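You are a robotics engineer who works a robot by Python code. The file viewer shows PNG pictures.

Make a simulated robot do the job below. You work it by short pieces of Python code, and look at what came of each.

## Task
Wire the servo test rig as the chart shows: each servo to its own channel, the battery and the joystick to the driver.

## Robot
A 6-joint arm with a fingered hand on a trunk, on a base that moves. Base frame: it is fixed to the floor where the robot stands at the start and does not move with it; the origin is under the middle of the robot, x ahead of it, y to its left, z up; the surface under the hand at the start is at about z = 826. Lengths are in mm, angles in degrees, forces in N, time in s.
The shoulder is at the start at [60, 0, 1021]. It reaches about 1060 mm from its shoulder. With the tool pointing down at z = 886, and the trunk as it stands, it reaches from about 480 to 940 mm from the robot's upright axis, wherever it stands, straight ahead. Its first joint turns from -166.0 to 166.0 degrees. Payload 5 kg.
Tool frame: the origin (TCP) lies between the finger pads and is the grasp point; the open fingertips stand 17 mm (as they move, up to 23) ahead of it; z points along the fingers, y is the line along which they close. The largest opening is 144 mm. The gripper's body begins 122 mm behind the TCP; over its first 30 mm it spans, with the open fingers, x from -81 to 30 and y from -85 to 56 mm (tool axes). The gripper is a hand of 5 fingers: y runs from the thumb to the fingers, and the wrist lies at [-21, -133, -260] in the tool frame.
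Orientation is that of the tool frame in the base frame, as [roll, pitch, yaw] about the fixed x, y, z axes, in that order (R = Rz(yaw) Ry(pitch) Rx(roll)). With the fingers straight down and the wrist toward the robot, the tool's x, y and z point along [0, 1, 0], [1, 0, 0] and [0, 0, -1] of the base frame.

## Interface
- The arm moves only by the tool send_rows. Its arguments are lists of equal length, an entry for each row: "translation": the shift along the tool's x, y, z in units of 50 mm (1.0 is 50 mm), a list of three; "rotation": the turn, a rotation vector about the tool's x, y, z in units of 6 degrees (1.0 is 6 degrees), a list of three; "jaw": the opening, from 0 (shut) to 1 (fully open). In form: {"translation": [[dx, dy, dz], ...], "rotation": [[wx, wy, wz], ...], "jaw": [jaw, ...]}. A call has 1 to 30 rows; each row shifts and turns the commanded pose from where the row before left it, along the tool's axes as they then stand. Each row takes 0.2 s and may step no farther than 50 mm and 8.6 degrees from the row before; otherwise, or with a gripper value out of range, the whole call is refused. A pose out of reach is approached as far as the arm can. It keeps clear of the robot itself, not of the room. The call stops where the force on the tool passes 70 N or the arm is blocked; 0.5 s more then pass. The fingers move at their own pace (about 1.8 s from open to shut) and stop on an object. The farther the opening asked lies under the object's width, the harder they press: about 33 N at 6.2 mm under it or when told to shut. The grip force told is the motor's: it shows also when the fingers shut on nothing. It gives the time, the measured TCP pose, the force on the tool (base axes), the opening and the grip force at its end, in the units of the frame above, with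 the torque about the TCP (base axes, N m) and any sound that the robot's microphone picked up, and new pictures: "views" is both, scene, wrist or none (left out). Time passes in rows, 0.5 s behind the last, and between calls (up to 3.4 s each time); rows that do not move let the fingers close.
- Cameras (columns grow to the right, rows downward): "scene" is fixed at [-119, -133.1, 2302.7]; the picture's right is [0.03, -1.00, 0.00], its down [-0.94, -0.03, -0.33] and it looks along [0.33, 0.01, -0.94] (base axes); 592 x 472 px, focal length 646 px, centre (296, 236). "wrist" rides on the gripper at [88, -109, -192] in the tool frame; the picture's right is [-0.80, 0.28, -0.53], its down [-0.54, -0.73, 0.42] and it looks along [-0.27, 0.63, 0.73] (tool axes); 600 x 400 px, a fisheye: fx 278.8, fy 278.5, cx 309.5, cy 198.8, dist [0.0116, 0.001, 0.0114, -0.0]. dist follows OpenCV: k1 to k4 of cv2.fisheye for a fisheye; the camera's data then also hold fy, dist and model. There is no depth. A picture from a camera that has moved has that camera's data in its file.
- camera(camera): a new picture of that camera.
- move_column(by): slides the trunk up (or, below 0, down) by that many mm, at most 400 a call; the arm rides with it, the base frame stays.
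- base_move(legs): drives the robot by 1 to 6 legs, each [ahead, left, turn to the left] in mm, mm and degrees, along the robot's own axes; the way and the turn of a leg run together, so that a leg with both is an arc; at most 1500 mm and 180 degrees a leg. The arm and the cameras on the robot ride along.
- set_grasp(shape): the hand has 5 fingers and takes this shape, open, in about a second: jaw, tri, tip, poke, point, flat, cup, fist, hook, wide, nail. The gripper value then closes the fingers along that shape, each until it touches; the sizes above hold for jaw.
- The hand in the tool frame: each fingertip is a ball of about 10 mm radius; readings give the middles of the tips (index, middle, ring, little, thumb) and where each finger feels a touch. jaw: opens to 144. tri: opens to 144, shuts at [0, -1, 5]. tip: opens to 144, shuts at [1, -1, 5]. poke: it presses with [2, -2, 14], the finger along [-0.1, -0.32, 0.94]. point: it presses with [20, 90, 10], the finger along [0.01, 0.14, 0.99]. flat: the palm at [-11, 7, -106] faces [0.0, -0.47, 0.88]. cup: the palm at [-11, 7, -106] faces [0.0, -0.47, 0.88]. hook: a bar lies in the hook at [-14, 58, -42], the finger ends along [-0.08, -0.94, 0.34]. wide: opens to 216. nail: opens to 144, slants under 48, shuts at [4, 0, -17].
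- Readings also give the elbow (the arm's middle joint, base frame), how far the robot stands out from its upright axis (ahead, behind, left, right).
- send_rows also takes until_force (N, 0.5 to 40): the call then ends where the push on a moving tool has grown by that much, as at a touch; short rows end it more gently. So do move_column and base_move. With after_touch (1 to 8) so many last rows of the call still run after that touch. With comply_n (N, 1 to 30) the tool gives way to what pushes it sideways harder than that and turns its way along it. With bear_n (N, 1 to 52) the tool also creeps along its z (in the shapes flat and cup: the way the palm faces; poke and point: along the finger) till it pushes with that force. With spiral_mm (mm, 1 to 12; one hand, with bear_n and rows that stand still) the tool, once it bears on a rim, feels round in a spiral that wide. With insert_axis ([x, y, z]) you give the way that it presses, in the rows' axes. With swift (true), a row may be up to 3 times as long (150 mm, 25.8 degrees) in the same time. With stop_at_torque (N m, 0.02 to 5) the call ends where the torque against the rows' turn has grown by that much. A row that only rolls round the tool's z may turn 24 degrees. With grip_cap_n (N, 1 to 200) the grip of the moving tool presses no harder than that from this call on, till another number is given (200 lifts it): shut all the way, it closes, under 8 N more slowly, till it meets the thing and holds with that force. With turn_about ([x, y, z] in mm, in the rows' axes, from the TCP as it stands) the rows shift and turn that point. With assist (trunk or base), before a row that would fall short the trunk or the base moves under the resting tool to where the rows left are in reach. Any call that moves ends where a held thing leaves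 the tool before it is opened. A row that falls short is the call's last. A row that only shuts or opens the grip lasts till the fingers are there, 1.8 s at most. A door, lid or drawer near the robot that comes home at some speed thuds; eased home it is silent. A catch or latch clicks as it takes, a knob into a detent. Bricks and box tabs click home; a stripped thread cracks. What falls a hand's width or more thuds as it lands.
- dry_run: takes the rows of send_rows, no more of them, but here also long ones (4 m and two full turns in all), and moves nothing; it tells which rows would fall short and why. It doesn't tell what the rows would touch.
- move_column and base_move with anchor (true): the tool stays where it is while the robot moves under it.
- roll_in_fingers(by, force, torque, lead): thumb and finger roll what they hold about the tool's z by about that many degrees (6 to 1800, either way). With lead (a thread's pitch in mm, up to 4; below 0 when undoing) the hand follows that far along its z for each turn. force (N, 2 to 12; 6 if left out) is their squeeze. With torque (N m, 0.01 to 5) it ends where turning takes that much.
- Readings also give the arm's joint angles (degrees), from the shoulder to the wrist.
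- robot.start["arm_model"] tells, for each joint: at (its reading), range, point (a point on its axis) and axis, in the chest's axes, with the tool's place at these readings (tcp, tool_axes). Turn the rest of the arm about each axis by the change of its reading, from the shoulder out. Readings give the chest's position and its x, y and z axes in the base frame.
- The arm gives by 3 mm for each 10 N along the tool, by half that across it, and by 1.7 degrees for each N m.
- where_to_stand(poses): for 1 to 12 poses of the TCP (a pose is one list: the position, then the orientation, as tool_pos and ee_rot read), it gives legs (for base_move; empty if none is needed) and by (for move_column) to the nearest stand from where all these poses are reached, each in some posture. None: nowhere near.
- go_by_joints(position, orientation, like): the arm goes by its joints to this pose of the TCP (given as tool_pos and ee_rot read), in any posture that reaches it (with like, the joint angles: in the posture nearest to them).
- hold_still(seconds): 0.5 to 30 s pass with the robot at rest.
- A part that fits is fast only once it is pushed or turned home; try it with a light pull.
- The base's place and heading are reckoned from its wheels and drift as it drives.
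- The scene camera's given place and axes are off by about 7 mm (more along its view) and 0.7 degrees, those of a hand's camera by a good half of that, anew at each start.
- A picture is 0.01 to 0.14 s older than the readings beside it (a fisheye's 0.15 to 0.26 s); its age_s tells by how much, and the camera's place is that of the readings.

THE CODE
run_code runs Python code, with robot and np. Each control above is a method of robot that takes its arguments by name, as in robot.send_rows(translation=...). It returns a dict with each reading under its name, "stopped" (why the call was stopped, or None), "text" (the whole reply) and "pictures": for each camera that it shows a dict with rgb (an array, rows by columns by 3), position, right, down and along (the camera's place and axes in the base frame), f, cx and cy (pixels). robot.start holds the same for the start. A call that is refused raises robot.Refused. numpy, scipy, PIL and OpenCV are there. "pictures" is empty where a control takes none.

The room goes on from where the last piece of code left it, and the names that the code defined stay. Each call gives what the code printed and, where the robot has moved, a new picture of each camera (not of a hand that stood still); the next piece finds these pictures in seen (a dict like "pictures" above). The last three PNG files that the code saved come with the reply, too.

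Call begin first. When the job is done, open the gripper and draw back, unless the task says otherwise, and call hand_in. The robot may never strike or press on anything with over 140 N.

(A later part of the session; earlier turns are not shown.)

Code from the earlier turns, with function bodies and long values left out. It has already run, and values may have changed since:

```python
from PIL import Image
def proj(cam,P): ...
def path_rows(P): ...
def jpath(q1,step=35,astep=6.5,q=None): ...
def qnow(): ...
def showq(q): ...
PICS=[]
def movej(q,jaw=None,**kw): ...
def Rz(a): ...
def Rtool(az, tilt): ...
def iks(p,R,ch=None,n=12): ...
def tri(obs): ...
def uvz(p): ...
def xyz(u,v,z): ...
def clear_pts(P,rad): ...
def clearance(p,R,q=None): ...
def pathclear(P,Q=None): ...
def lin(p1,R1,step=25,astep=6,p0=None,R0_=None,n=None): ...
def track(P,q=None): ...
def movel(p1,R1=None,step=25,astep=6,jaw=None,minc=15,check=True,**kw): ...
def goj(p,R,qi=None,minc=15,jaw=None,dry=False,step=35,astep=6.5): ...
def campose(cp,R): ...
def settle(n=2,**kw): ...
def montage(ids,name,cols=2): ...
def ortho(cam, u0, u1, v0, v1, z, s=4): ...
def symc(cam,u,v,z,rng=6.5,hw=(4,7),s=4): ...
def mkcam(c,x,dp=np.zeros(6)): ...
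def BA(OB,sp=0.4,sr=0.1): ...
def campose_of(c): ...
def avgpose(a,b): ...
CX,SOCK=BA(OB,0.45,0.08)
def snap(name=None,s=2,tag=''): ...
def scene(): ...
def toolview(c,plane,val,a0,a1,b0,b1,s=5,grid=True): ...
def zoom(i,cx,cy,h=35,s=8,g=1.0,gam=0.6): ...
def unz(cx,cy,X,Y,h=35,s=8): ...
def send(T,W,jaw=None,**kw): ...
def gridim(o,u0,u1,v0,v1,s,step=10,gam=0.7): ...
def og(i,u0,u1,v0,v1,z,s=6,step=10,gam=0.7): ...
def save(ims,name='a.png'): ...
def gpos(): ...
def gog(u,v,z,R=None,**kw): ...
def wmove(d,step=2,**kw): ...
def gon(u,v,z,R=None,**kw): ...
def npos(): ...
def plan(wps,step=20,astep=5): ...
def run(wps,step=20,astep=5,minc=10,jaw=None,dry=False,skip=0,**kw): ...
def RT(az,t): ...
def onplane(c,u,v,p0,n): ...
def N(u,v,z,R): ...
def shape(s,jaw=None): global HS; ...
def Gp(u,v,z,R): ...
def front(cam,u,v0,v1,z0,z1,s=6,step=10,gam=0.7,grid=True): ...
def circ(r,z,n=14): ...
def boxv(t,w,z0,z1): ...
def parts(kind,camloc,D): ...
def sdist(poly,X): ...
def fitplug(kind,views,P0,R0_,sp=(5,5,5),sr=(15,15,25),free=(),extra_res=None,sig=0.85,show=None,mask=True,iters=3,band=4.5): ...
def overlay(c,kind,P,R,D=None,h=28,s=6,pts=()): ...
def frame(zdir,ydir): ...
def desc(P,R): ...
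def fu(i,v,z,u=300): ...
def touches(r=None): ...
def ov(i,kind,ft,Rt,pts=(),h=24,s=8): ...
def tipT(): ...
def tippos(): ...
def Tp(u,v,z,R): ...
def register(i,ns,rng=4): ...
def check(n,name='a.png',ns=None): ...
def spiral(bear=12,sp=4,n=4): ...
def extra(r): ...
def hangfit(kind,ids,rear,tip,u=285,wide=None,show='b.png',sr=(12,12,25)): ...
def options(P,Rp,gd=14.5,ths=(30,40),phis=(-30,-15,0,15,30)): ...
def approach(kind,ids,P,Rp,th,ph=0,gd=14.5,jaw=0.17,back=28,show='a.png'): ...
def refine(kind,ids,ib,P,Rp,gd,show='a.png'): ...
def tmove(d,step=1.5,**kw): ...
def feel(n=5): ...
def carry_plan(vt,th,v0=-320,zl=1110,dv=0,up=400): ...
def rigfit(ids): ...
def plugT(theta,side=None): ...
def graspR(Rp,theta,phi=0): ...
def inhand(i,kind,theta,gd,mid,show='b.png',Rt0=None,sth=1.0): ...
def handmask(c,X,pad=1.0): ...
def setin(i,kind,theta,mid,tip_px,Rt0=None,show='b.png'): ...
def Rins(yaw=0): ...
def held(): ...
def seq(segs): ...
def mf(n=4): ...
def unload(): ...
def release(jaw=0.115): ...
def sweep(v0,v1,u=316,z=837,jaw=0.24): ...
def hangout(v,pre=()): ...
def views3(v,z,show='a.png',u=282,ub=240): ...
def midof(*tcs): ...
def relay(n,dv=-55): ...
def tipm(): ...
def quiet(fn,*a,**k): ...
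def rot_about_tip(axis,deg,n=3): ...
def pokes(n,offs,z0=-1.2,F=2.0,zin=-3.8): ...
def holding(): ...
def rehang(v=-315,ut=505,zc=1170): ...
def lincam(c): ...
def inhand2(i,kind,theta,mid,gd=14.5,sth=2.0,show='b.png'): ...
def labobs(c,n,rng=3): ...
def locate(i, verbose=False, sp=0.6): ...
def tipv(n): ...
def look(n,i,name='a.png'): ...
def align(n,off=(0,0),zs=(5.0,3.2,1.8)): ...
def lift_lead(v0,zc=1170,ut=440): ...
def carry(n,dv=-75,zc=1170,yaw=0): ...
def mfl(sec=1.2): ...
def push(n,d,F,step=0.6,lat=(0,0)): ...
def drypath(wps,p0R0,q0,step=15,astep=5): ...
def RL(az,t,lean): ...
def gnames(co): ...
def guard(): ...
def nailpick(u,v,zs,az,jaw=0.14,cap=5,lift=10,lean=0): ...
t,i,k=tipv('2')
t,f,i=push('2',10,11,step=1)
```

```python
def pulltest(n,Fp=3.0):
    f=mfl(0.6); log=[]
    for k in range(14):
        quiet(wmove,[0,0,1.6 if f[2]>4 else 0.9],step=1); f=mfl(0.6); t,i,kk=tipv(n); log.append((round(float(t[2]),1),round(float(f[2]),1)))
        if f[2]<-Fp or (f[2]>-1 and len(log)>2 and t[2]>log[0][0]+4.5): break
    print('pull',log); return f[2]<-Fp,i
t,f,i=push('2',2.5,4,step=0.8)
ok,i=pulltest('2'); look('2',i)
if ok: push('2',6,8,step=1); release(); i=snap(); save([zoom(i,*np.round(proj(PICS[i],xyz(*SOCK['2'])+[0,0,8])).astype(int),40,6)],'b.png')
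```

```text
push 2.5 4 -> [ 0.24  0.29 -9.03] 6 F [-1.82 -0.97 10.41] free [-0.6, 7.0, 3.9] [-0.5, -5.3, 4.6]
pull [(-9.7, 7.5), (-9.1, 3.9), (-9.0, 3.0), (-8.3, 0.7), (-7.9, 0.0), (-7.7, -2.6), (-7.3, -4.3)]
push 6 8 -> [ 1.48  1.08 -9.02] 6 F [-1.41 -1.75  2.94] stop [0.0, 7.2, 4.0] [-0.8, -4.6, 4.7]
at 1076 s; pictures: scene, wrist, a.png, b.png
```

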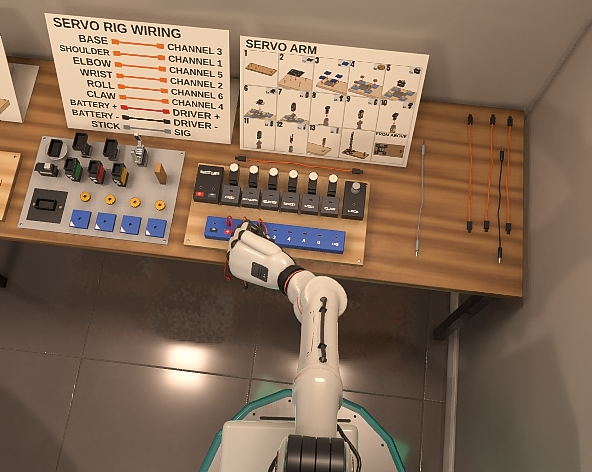

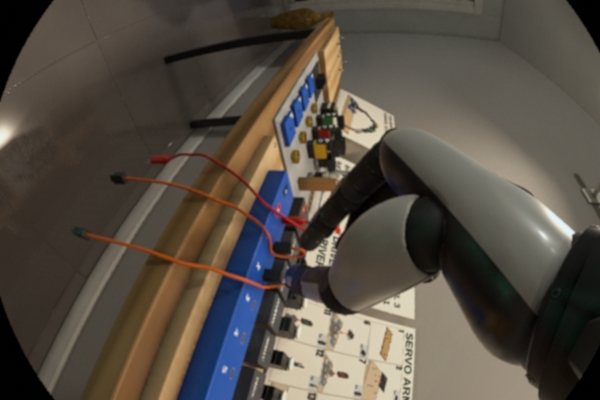

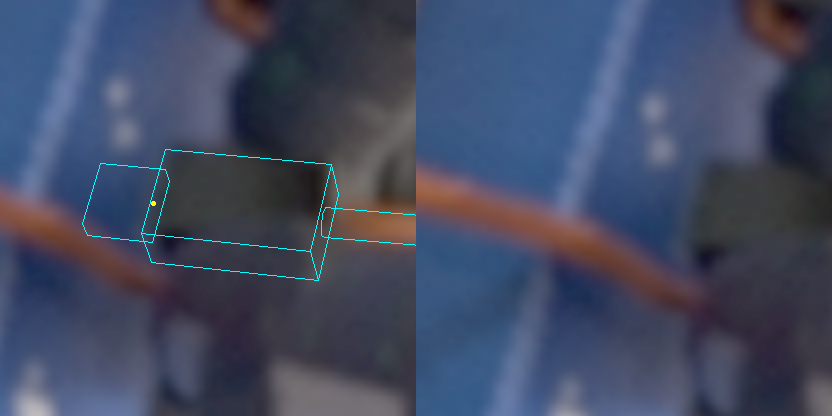

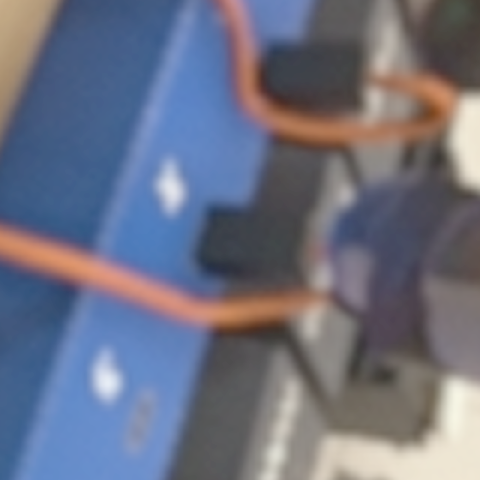

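```python
def cordview(n):
    vs=SOCK[n][1]
    run([Gp(300,vs-45,930,RT(180,-45)),Gp(285,vs-100,930,RT(180,-38))],minc=3); settle(2); i=snap()
    save([og(i,280,400,int(vs/10)*10-110,int(vs/10)*10+80,826,4)],'a.png'); return i
i=cordview('2')
```

```text
at 1078 s; pictures: scene, wrist, a.png
```

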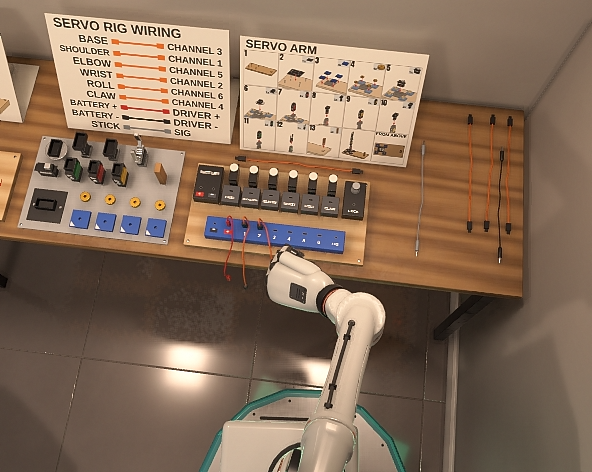

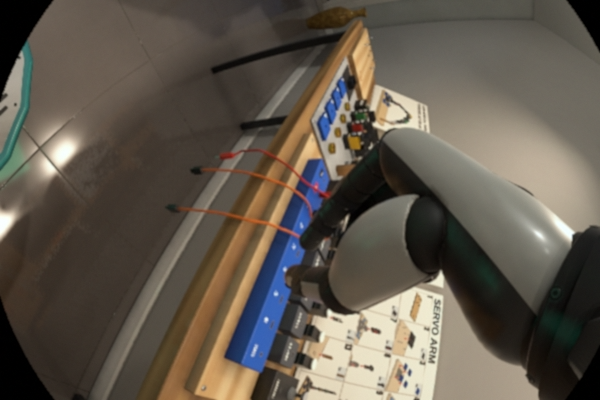

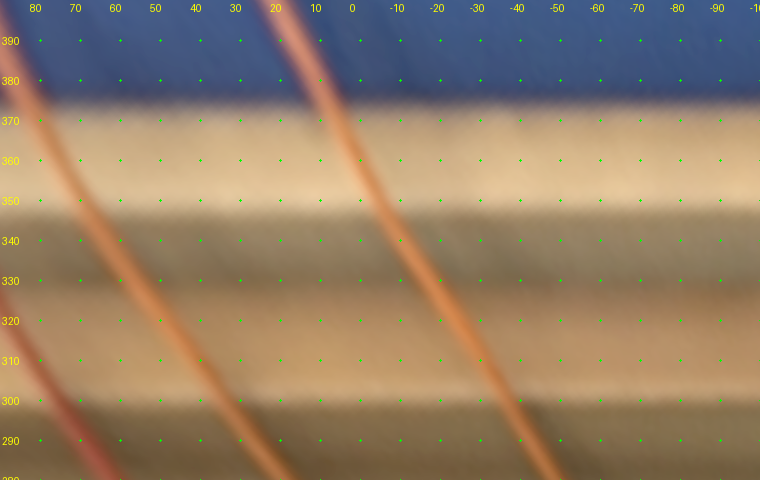

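```python
def sweep2(vc,vt,u=315,z=837):
    R=RT(180,-20); v0=vc-40; v1=vt-22
    run([Gp(u-12,v0,z+50,R),Gp(u,v0,z+10,R)],jaw=0.03,minc=3); settle(1); run([Gp(u,v0,z,R)],step=2,minc=-5,until_force=4)
    ia=snap(); run([Gp(u,v1,z+1,R)],step=5,minc=-5,until_force=4); ib=snap()
    run([Gp(u-3,v1-12,z+3,R),Gp(u-10,v1-25,z+45,R)],step=8,minc=-5); settle(2); ic=snap()
    save([zoom(i,270,240,70,3) for i in (ia,ib,ic)],'b.png')
sweep2(-31,10); i=cordview('2')
```

```text
at 1092 s; pictures: scene, wrist, b.png, a.png
```

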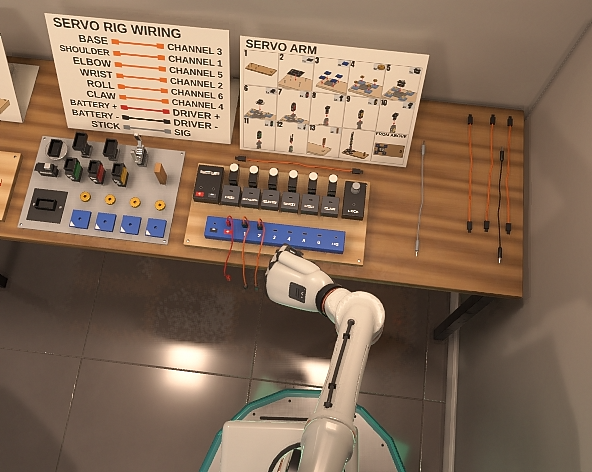

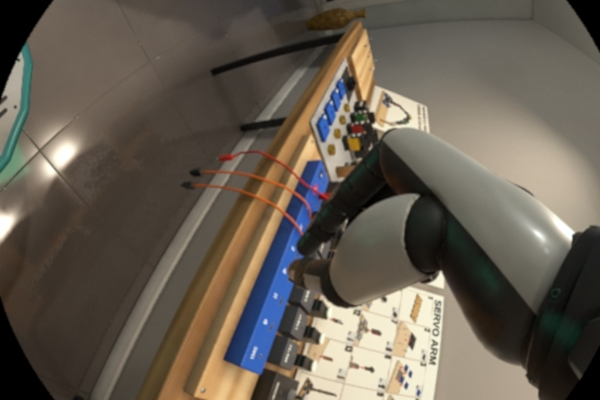

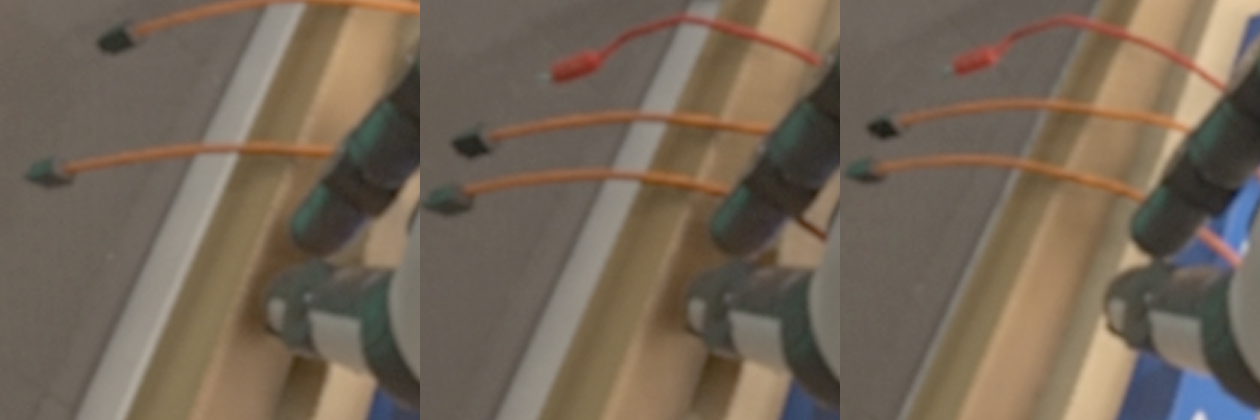

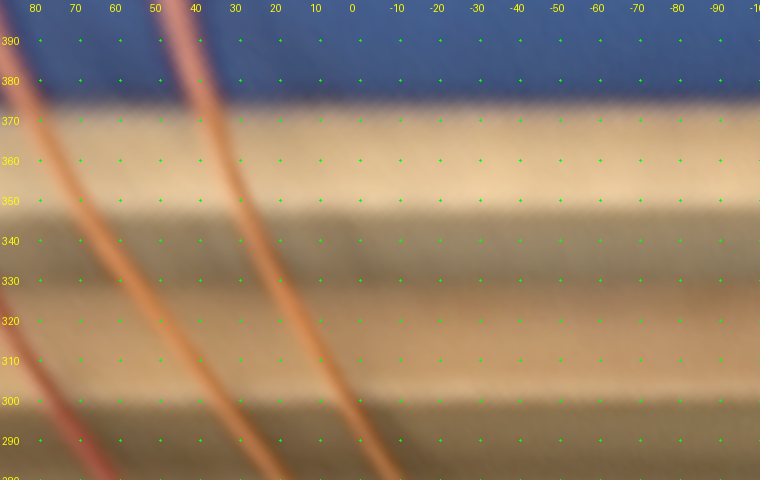

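```python
wps=[Gp(330,-250,950,RT(170,-25)),Gp(400,-380,930,RT(130,-20)),Gp(490,-480,900,RT(100,-20))]
run(wps,dry=True); run(wps,minc=15,step=25); settle(3); i=snap()
save([og(i,380,540,-620,-440,825,5)],'a.png'); print(qnow().round())
```

```text
26 E 0.0 dq 10.0 {'table': (70, 1, 25), 'rwall': (116, 14, 25), 'bwall': (272, 10, 25), 'chart': (170, 3, 25), 'rig': (112, 0, 13), 'kit': (250, 10, 0)}
[[  16.  -14.  142.  -97.  -55.   34.]
 [  25.   -8.  132. -103.  -63.   44.]
 [  32.   -0.  122. -108.  -70.   55.]
 [  35.    4.  116. -111.  -63.   63.]
 [  36.    8.  112. -115.  -52.   74.]
 [  35.   15.  106. -124.  -39.   88.]
 [  34.   24.   95. -143.  -28.  114.]] [  33.   26.   92. -150.  -26.  123.]
[  33.   27.    0.   92. -150.  -26.  123.]
at 1098 s; pictures: scene, wrist, a.png
```

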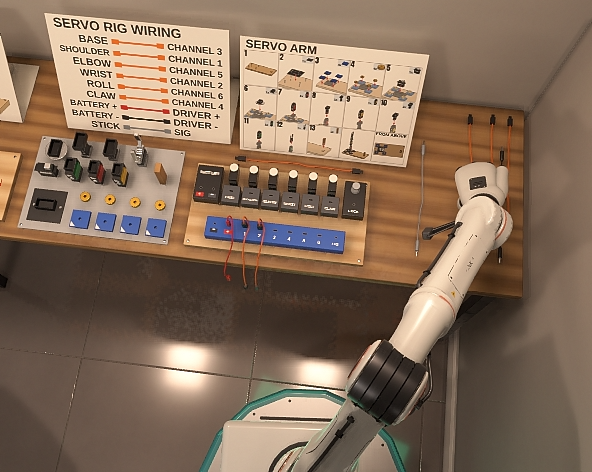

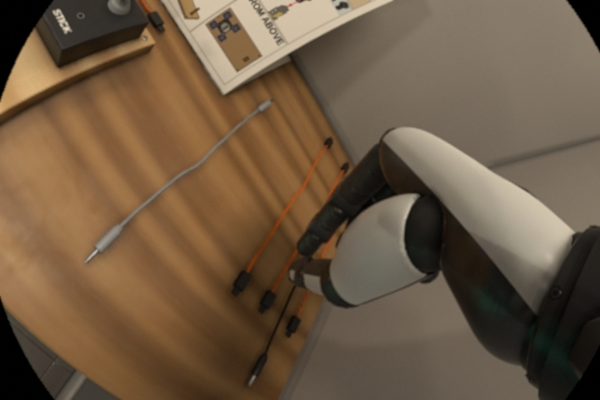

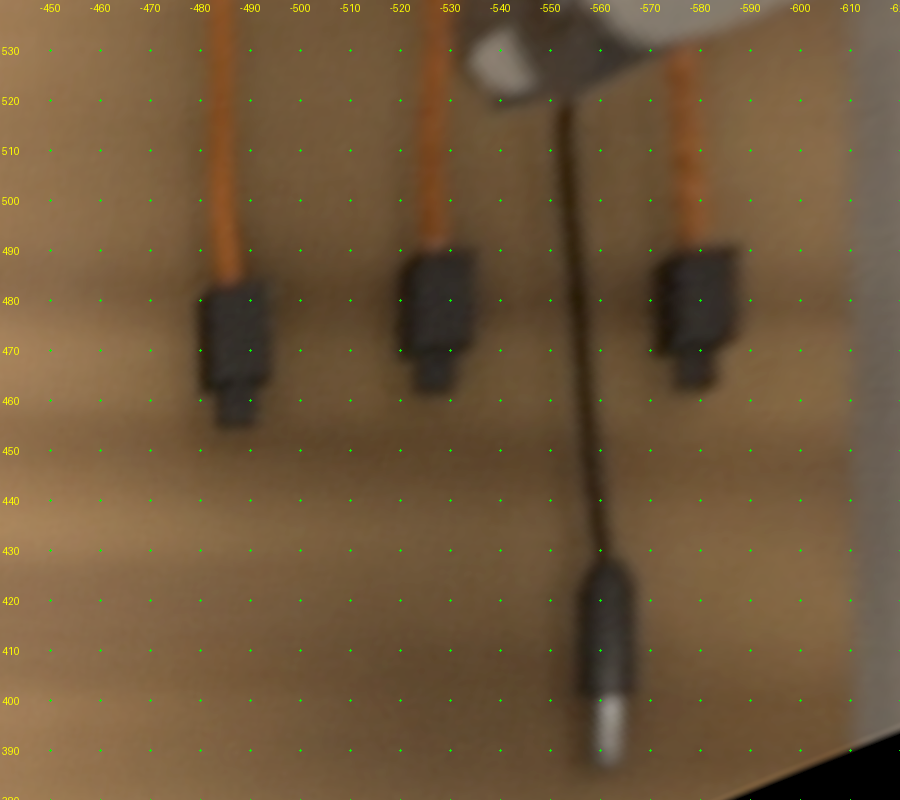

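```python
R=RT(105,-12)
run([Gp(474,-508.5,850,R)],jaw=0.0,minc=10,grip_cap_n=5); settle(2); print(gpos())
e=np.array([474,-508.5,0])-gpos(); e[2]=0; wmove(e*0.8); settle(1)
wmove([0,0,-24],step=1.5,until_force=2); print(gpos(),mf(3)); ia=snap()
wmove([0,0,2.0],step=1); settle(1); print(gpos(),mf(3))
wmove([0,45,0],step=4,until_force=4); ib=snap(); print(gpos(),mf(3))
save([zoom(k,295,255,50,4) for k in (ia,ib)],'a.png')
```

```text
[ 472.28 -507.31  848.59]
  >> stopped in row 12: force
[ 473.78 -508.28  833.49] [ 0.06 -0.22  0.53]
[ 472.79 -508.47  836.49] [ 0.11  0.02 -0.13]
[ 475.35 -464.55  836.59] [-0.13 -0.12  0.74]
at 1113 s; pictures: scene, wrist, a.png
```

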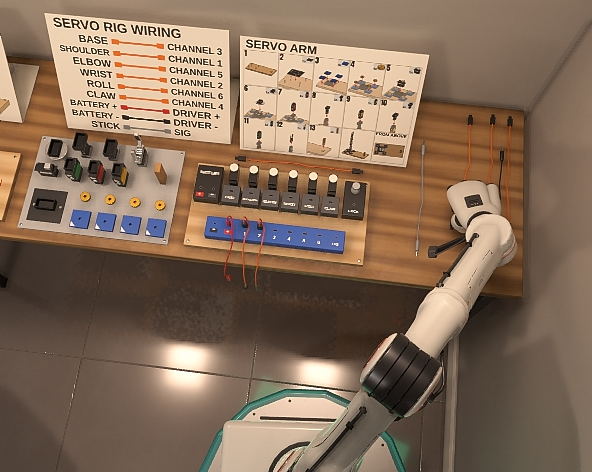

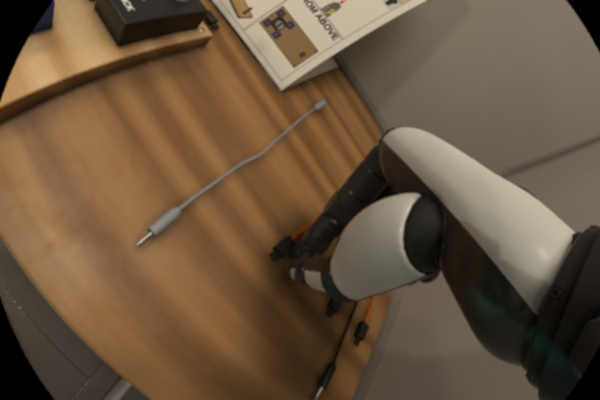

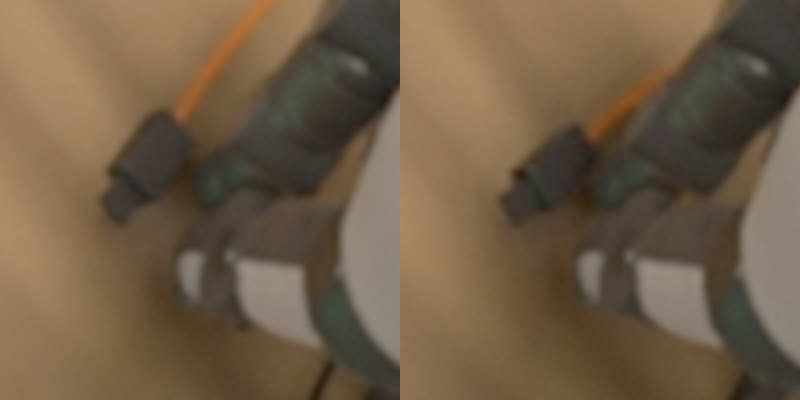

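```python
wmove([0,2,-1.2],step=2,until_force=3); wmove([0,48,0],step=4,until_force=4); ib=snap(); print(gpos(),mf(3))
wmove([0,-6,6],step=4); wmove([0,-5,50],step=10); 
run([Gp(450,-400,910,RT(150,-8))],minc=10); shape('nail',0.15); settle(2); i=snap()
save([zoom(ib,295,255,50,5),og(i,430,520,-450,-360,825,6)],'a.png')
```

```text
[ 474.42 -412.42  834.79] [0.27 0.18 0.06]
Traceback (most recent call last):
  File "code153", line 4, in <module>
    save([zoom(ib,295,255,50,5),og(i,430,520,-450,-360,825,6)],'a.png')
    ~~~~^^^^^^^^^^^^^^^^^^^^^^^^^^^^^^^^^^^^^^^^^^^^^^^^^^^^^^^^^^^^^^^
  File "code29", line 14, in save
    def save(ims,name='a.png'): Image.fromarray(np.hstack(ims) if isinstance(ims,list) else ims).save(name)
                                                ~~~~~~~~~^^^^^
ValueError: all the input array dimensions except for the concatenation axis must match exactly, but along dimension 0, the array at index 0 has size 500 and the array at index 1 has size 540
at 1131 s; pictures: scene, wrist
```

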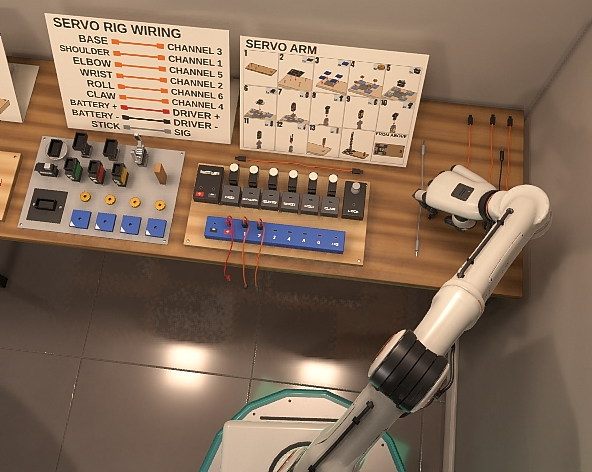

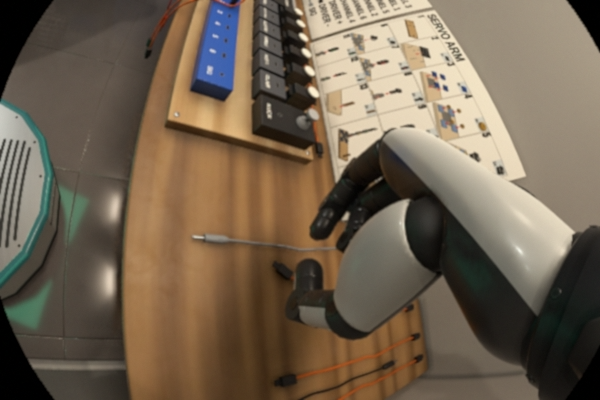

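```python
def save(ims,name='a.png'):
    if isinstance(ims,list):
        h=max(a.shape[0] for a in ims); ims=np.hstack([np.pad(a,((0,h-a.shape[0]),(0,0),(0,0))) for a in ims])
    Image.fromarray(ims).save(name)
run([N(505,-405,880,RT(150,0))],minc=10); settle(3); i=snap()
save([zoom(ib,295,255,50,5),og(i,440,530,-450,-350,824,6)],'a.png')
```

```text
at 1133 s; pictures: scene, wrist, a.png
```

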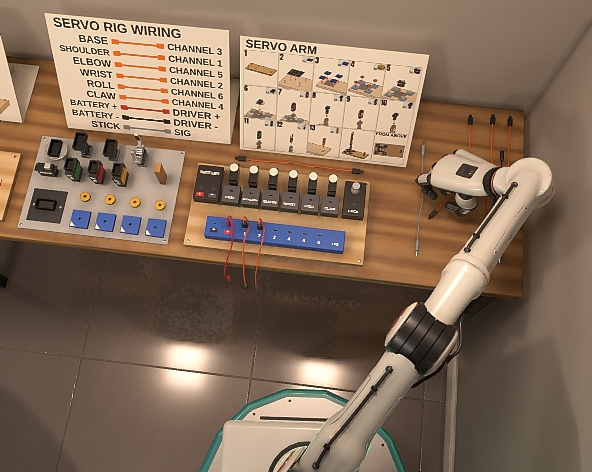

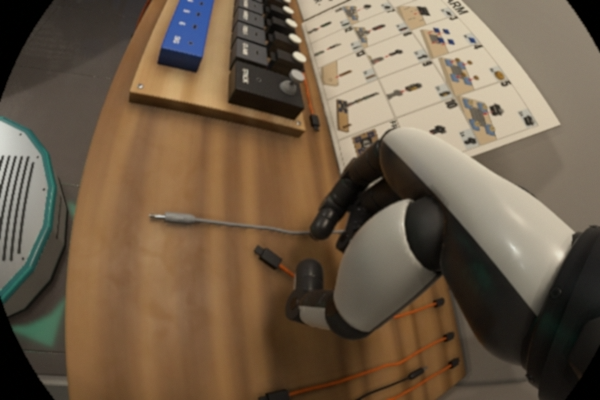

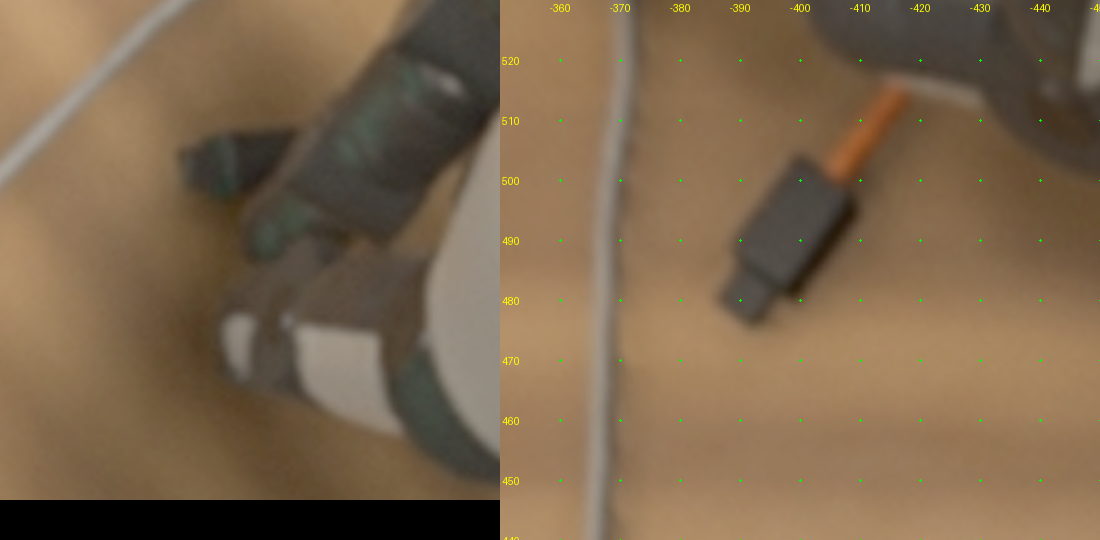

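```python
nailpick(492.5,-399,820,144,jaw=0.15,lift=6)
```

```text
>> stopped in row 12: force
down [ 492.05 -398.63  830.71]
touch [[3.8, 5.1, -13.0], None, None, None, [2.4, -6.9, -13.4]] w 5.7 g 4.5
at 1142 s; pictures: scene, wrist, a.png
```

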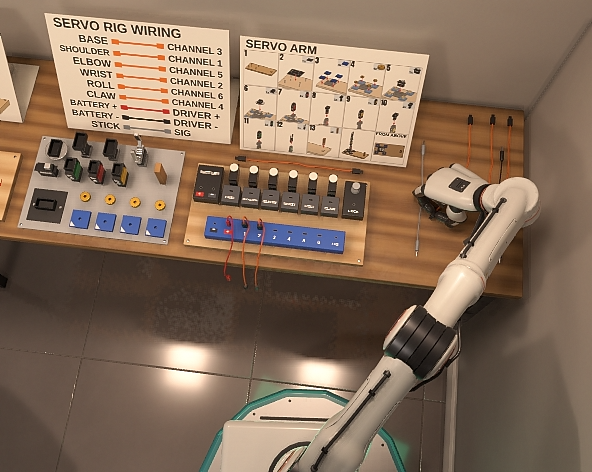

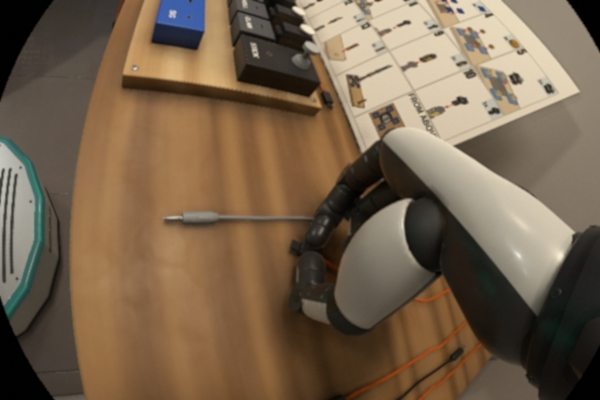

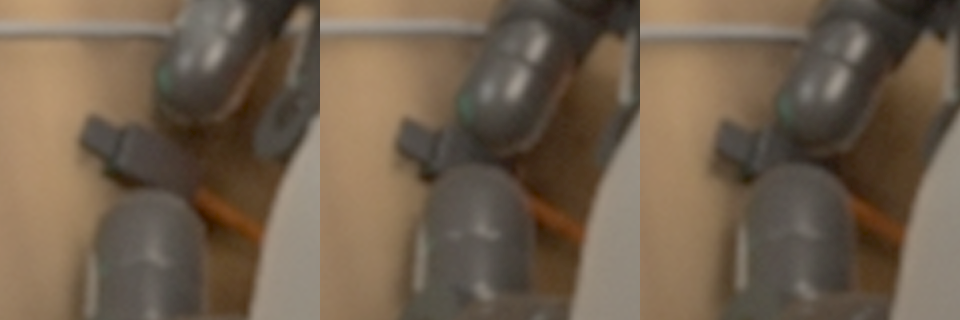

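```python
def hangout(v,pre=(),tf=-70):
    wps=list(pre)+[N(325,v,838,RT(180,0)),N(293,v,835,RT(180,-10)),N(279,v,815,RT(180,-35)),N(280,v,792,RT(180,-58)),N(283,v,781,RT(180,tf))]
    r=run(wps,step=8,astep=3,minc=1,skip=1); print(touches())
    settle(4,jaw=0.17); ia=snap(); run([N(250,v,790,RT(180,-55)),N(245,v,800,RT(180,-50))],step=6,minc=1); shape('tip',0.17); return ia
ia=hangout(-398,pre=[N(440,-400,840,RT(170,0)),N(400,-399,840,RT(180,0))]); ids=views3(-398,778); print(ids); guard()
```

```text
[[-1.4, 3.6, -8.4], None, None, None, [-1.3, -8.0, -6.7]]
[218, 219, 220]
at 1167 s; pictures: scene, wrist, a.png
```

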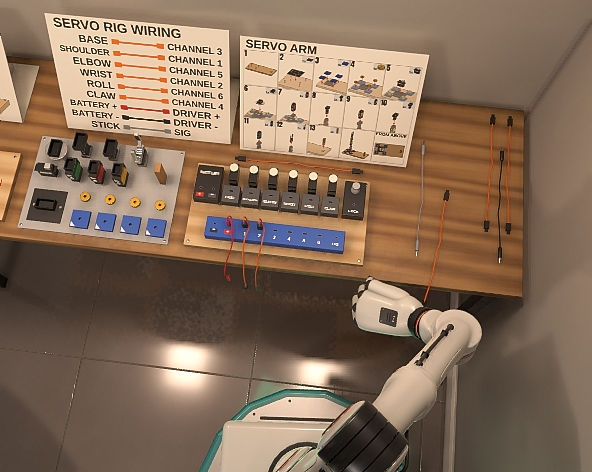

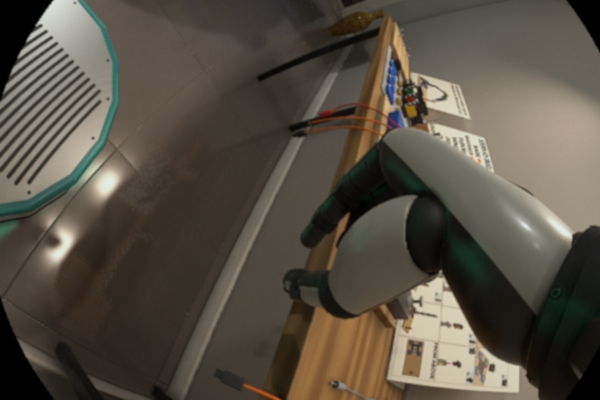

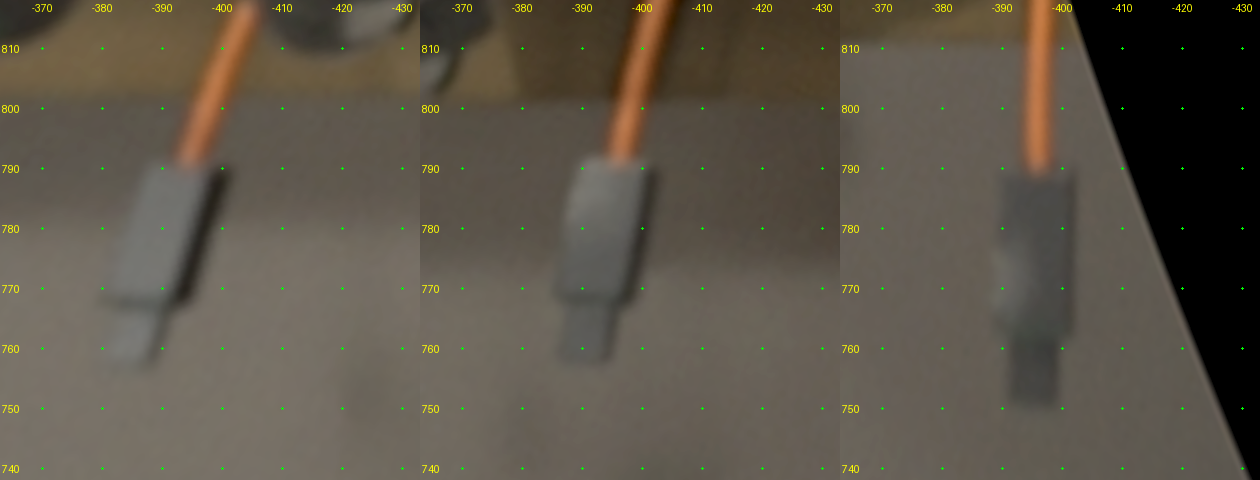

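```python
P,Rp=hangfit('flat',ids,[(-394.8,790.5),(-396.3,791.5),(-396,789)],[(-384.5,757),(-390.3,757.5),(-395.2,750.5)],u=282)
options(P,Rp,ths=(38,43),phis=(-8,0))
```

```text
rear [ 279.09 -396.42  792.17] [0.1, 0.9, 0.8] tip [ 264.87 -394.82  768.21] [0.4, 0.6, 0.2] len 27.909299572895147
front [ 268.19 -395.54  776.41] axis [-0.6   0.04 -0.8 ] wide [ 0.13  0.99 -0.05] err 6.1
38 -8 z [ 0.02  0.11 -0.99] q [  47.   38.   92. -116.  -96.   67.] e 0 0 (6, 10) (17, 18)
38 0 z [ 0.02  0.02 -1.  ] q [  47.   34.   98. -120.  -86.   67.] e 0 0 (0, 10) (39, 18)
43 -8 z [ 0.11  0.11 -0.99] q [  49.   36.   96. -115.  -93.   60.] e 0 0 (10, 10) (17, 18)
43 0 z [ 0.11  0.01 -0.99] q [  48.   31.  102. -118.  -82.   59.] e 0 0 (3, 10) (42, 18)
at 1167 s; pictures: b.png
```

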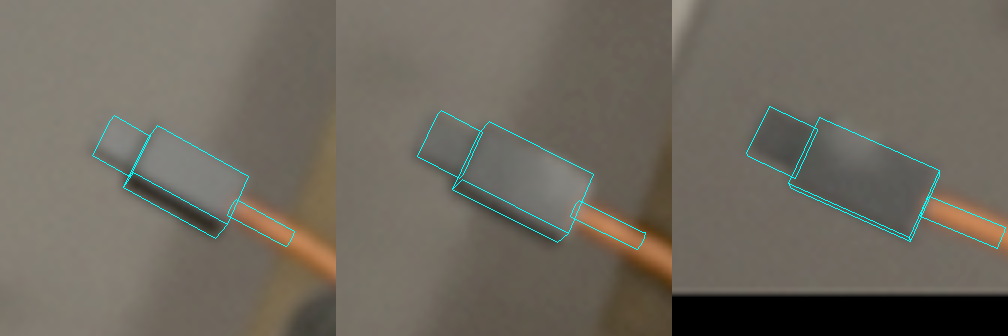

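```python
run([Gp(235,-380,850,RT(180,-20))],minc=5)
P,Rp,ft,Rt,off=approach('flat',ids,P,Rp,43,-7,jaw=0.18); print(mf(3),touches())
if np.abs(off).max()<1.5:
    settle(3,jaw=0,grip_cap_n=7); tc=feel(); i=snap(); save([ov(i,'flat',ft,Rt,h=22,s=8)],'b.png'); print(held())
```

```text
front [ 266.93 -396.1   776.62] axis [-0.59  0.04 -0.81] wide [ 0.14  0.99 -0.05] err 7.6
grip point off [ 1.54 -0.43 -0.97] axis [ 0.67 -0.14  0.73] wide [-0.03  0.98  0.21] err 9.2
[ 0.05 -0.18  0.  ] None
at 1175 s; pictures: scene, wrist, a.png
```

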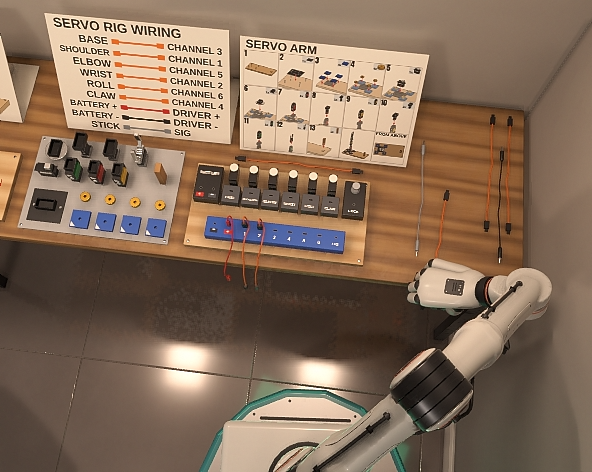

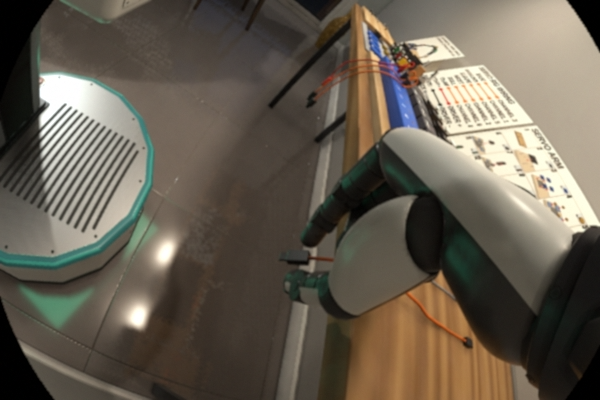

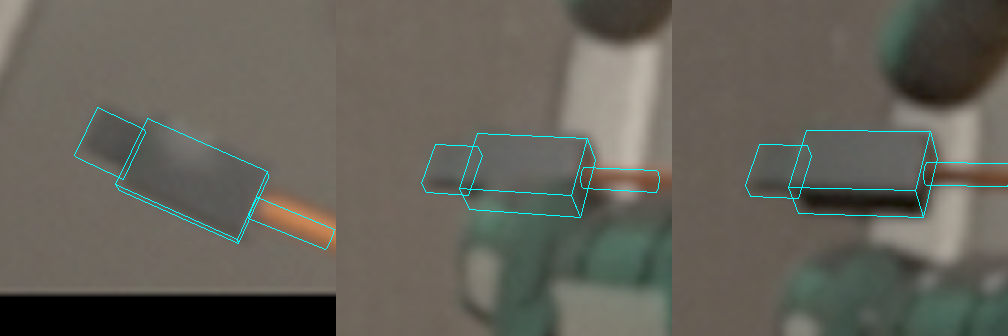

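```python
tmove(off*0.7); settle(3); ib=snap(); P,Rp,ft,Rt,off=refine('flat',ids,ib,P,Rp,14.5)
if np.abs(off).max()<1.2:
    settle(3,jaw=0,grip_cap_n=7); tc=feel(); i=snap(); save([ov(i,'flat',ft,Rt,h=22,s=8)],'b.png'); print(held())
```

```text
front [ 269.22 -395.71  774.89] axis [-0.59  0.03 -0.81] wide [ 0.2   0.97 -0.11] err 7.8
grip point off [0.18 0.72 0.89] axis [ 0.65 -0.13  0.75] wide [-0.08  0.97  0.23] err 10.1
touch [ 0.78  5.98  4.8   1.18 -6.    4.92] tips [  1.7  12.6   5.9   0.4 -15.3   3.7] rel [-0.92 -6.62 -1.1   0.78  9.3   1.22] w 8.1 g 6.9
True
at 1181 s; pictures: scene, wrist, a.png, b.png
```

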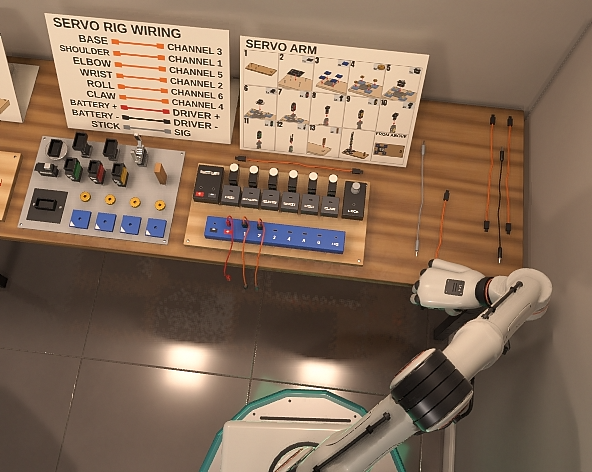

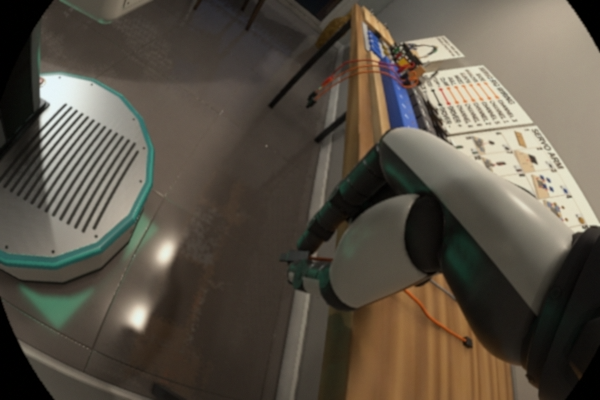

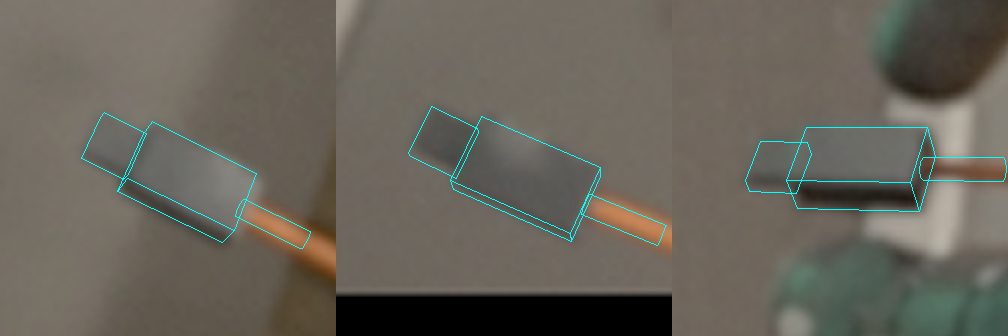

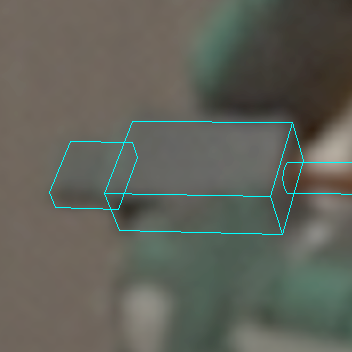

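```python
v0=-392
ok=seq([([Gp(268,-395,815,RT(180,-22)),Gp(275,v0,880,RT(180,-38))],dict(step=10,astep=3,minc=3))]); settle(2); tc2=feel(); i=snap()
inhand2(i,'flat',43,midof(tc,tc2))
```

```text
touch [ 1.02  5.76  4.9   0.92 -6.1   4.88] tips [  1.7   12.6    5.9    0.2  -15.04   4.02] rel [-0.68 -6.84 -1.    0.72  8.94  0.86] w 9.4 g 7.4
in hand: theta 44.6 side -5.9 gd 15.1 wide [0.05 0.99 0.1 ] tip [16.73 -2.37 20.98] err 11.6
at 1187 s; pictures: scene, wrist, b.png
```

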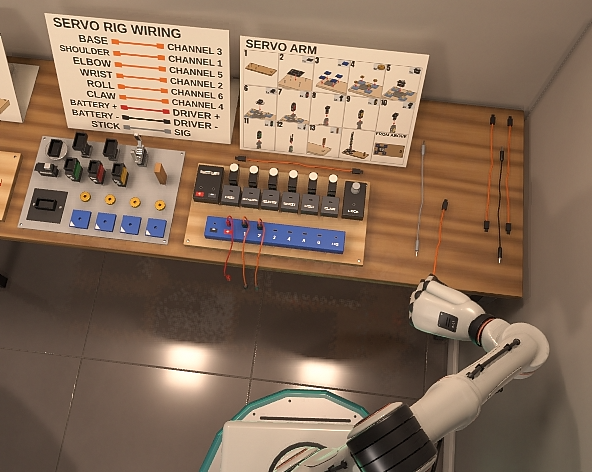

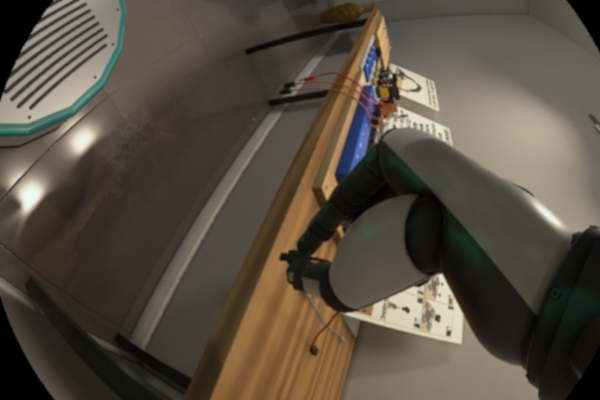

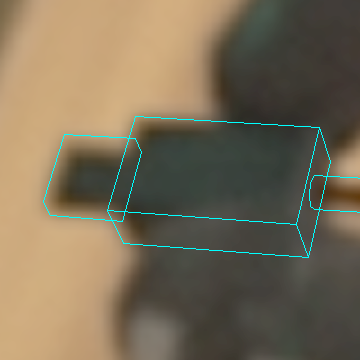

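```python
ok=lift_lead(v0,1170,440); print(ok,gpos())
if ok: ok=carry('3'); print(ok,touches())
if ok: t,i=align('3'); look('3',i); print(mfl(0.8))
```

```text
True [ 439.16 -390.66 1169.46]
True [[0.7, 6.2, 5.2], None, None, None, [0.5, -6.2, 5.2]]
aligned [-0.74  0.14  1.88] 9
[0.06 0.19 0.03]
at 1212 s; pictures: scene, wrist, a.png
```

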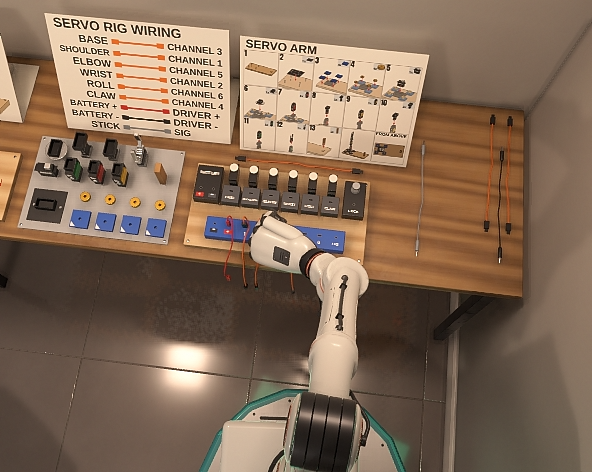

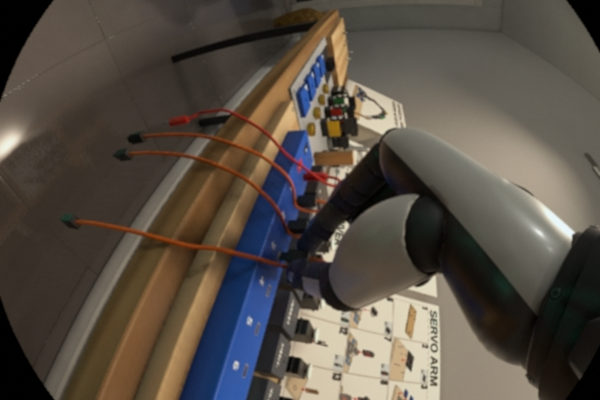

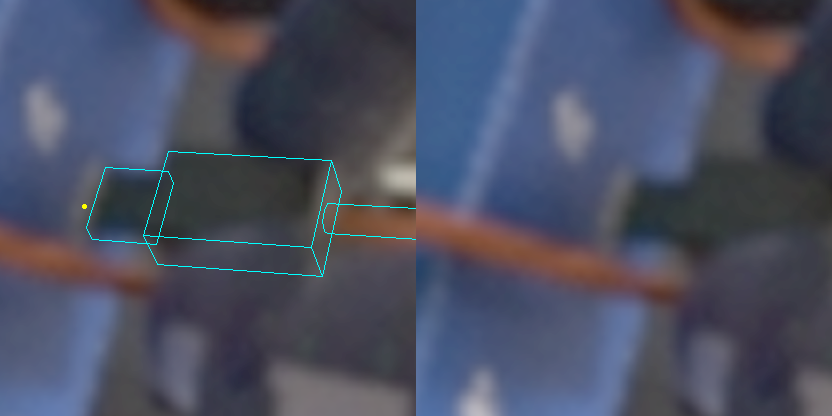

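```python
quiet(wmove,[0.4,0,-0.4],step=1); settle(2); t,i,k=tipv('3'); print(t,k)
t,f,i=push('3',7,2.5); look('3',i)
```

```text
[-0.35 -0.67  1.47] 9
push 7 2.5 -> [-0.21  0.04 -1.1 ] 9 F [-0.4  -0.25  1.29] stop [1.2, 6.1, 5.4] [1.0, -6.4, 4.4]
at 1216 s; pictures: scene, wrist, a.png
```

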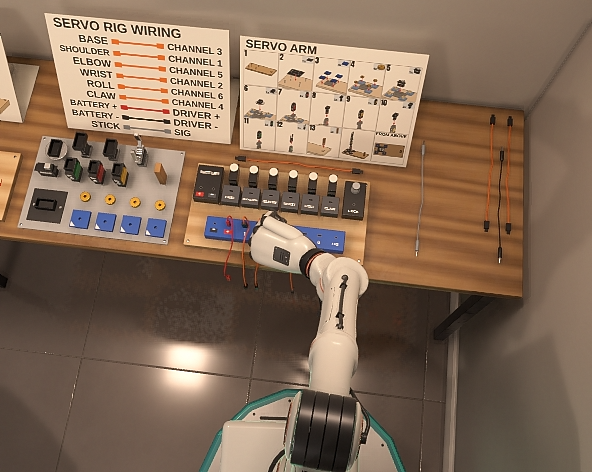

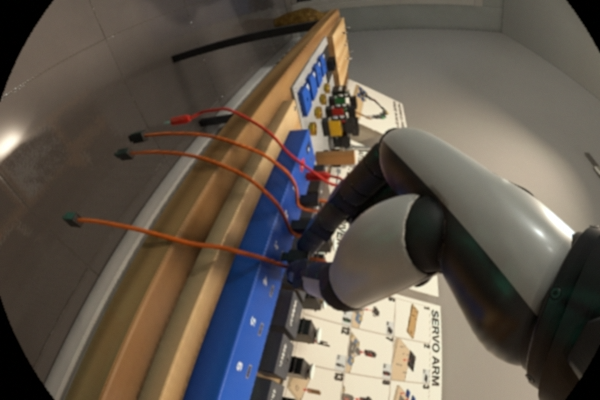

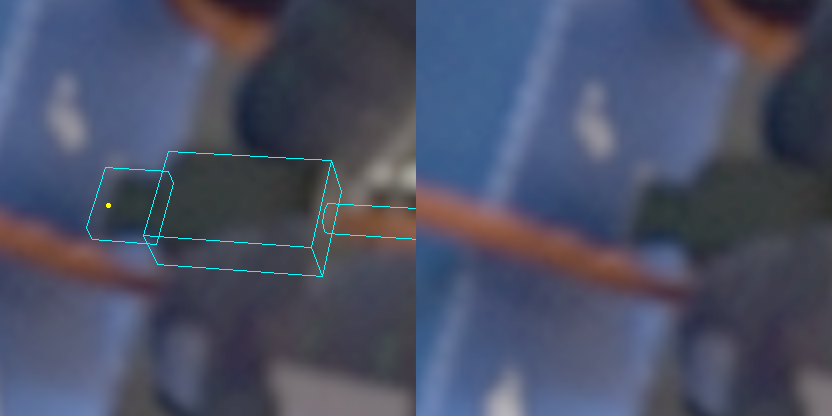

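```python
def home(n):
    settle(2,jaw=0,grip_cap_n=11); t,f,i=push(n,10,11,step=1); look(n,i)
    if t[2]>-6: return False
    if f[2]<9.5: t,f,i=push(n,3,10.5-max(f[2],0),step=0.8)
    ok,i=pulltest(n); look(n,i)
    if ok:
        push(n,6,8,step=1); release(); i=snap(); save([zoom(i,*np.round(proj(PICS[i],xyz(*SOCK[n])+[0,0,8])).astype(int),40,6)],'b.png')
    return ok
print(home('3'))
```

```text
push 10 11 -> [ 0.09 -0.16 -8.51] 7 F [-0.97  1.33  7.92] free [1.4, 6.6, 4.9] [-0.6, -5.2, 4.0]
>> heard: snap
push 3 2.58 -> [  0.2    0.56 -10.25] 7 F [-1.13  0.42  8.1 ] free [0.8, 6.0, 4.8] [-1.3, -5.9, 4.5]
pull [(-10.1, 6.8), (-9.3, 2.9), (-9.3, 3.2), (-9.3, 2.9), (-9.0, 0.3), (-8.6, -2.0), (-7.7, -6.1)]
push 6 8 -> [-0.7  -0.05 -9.54] 7 F [-0.09  0.56  5.56] free [1.0, 6.8, 4.5] [-1.7, -6.3, 3.9]
True
at 1240 s; pictures: scene, wrist, a.png, b.png
```

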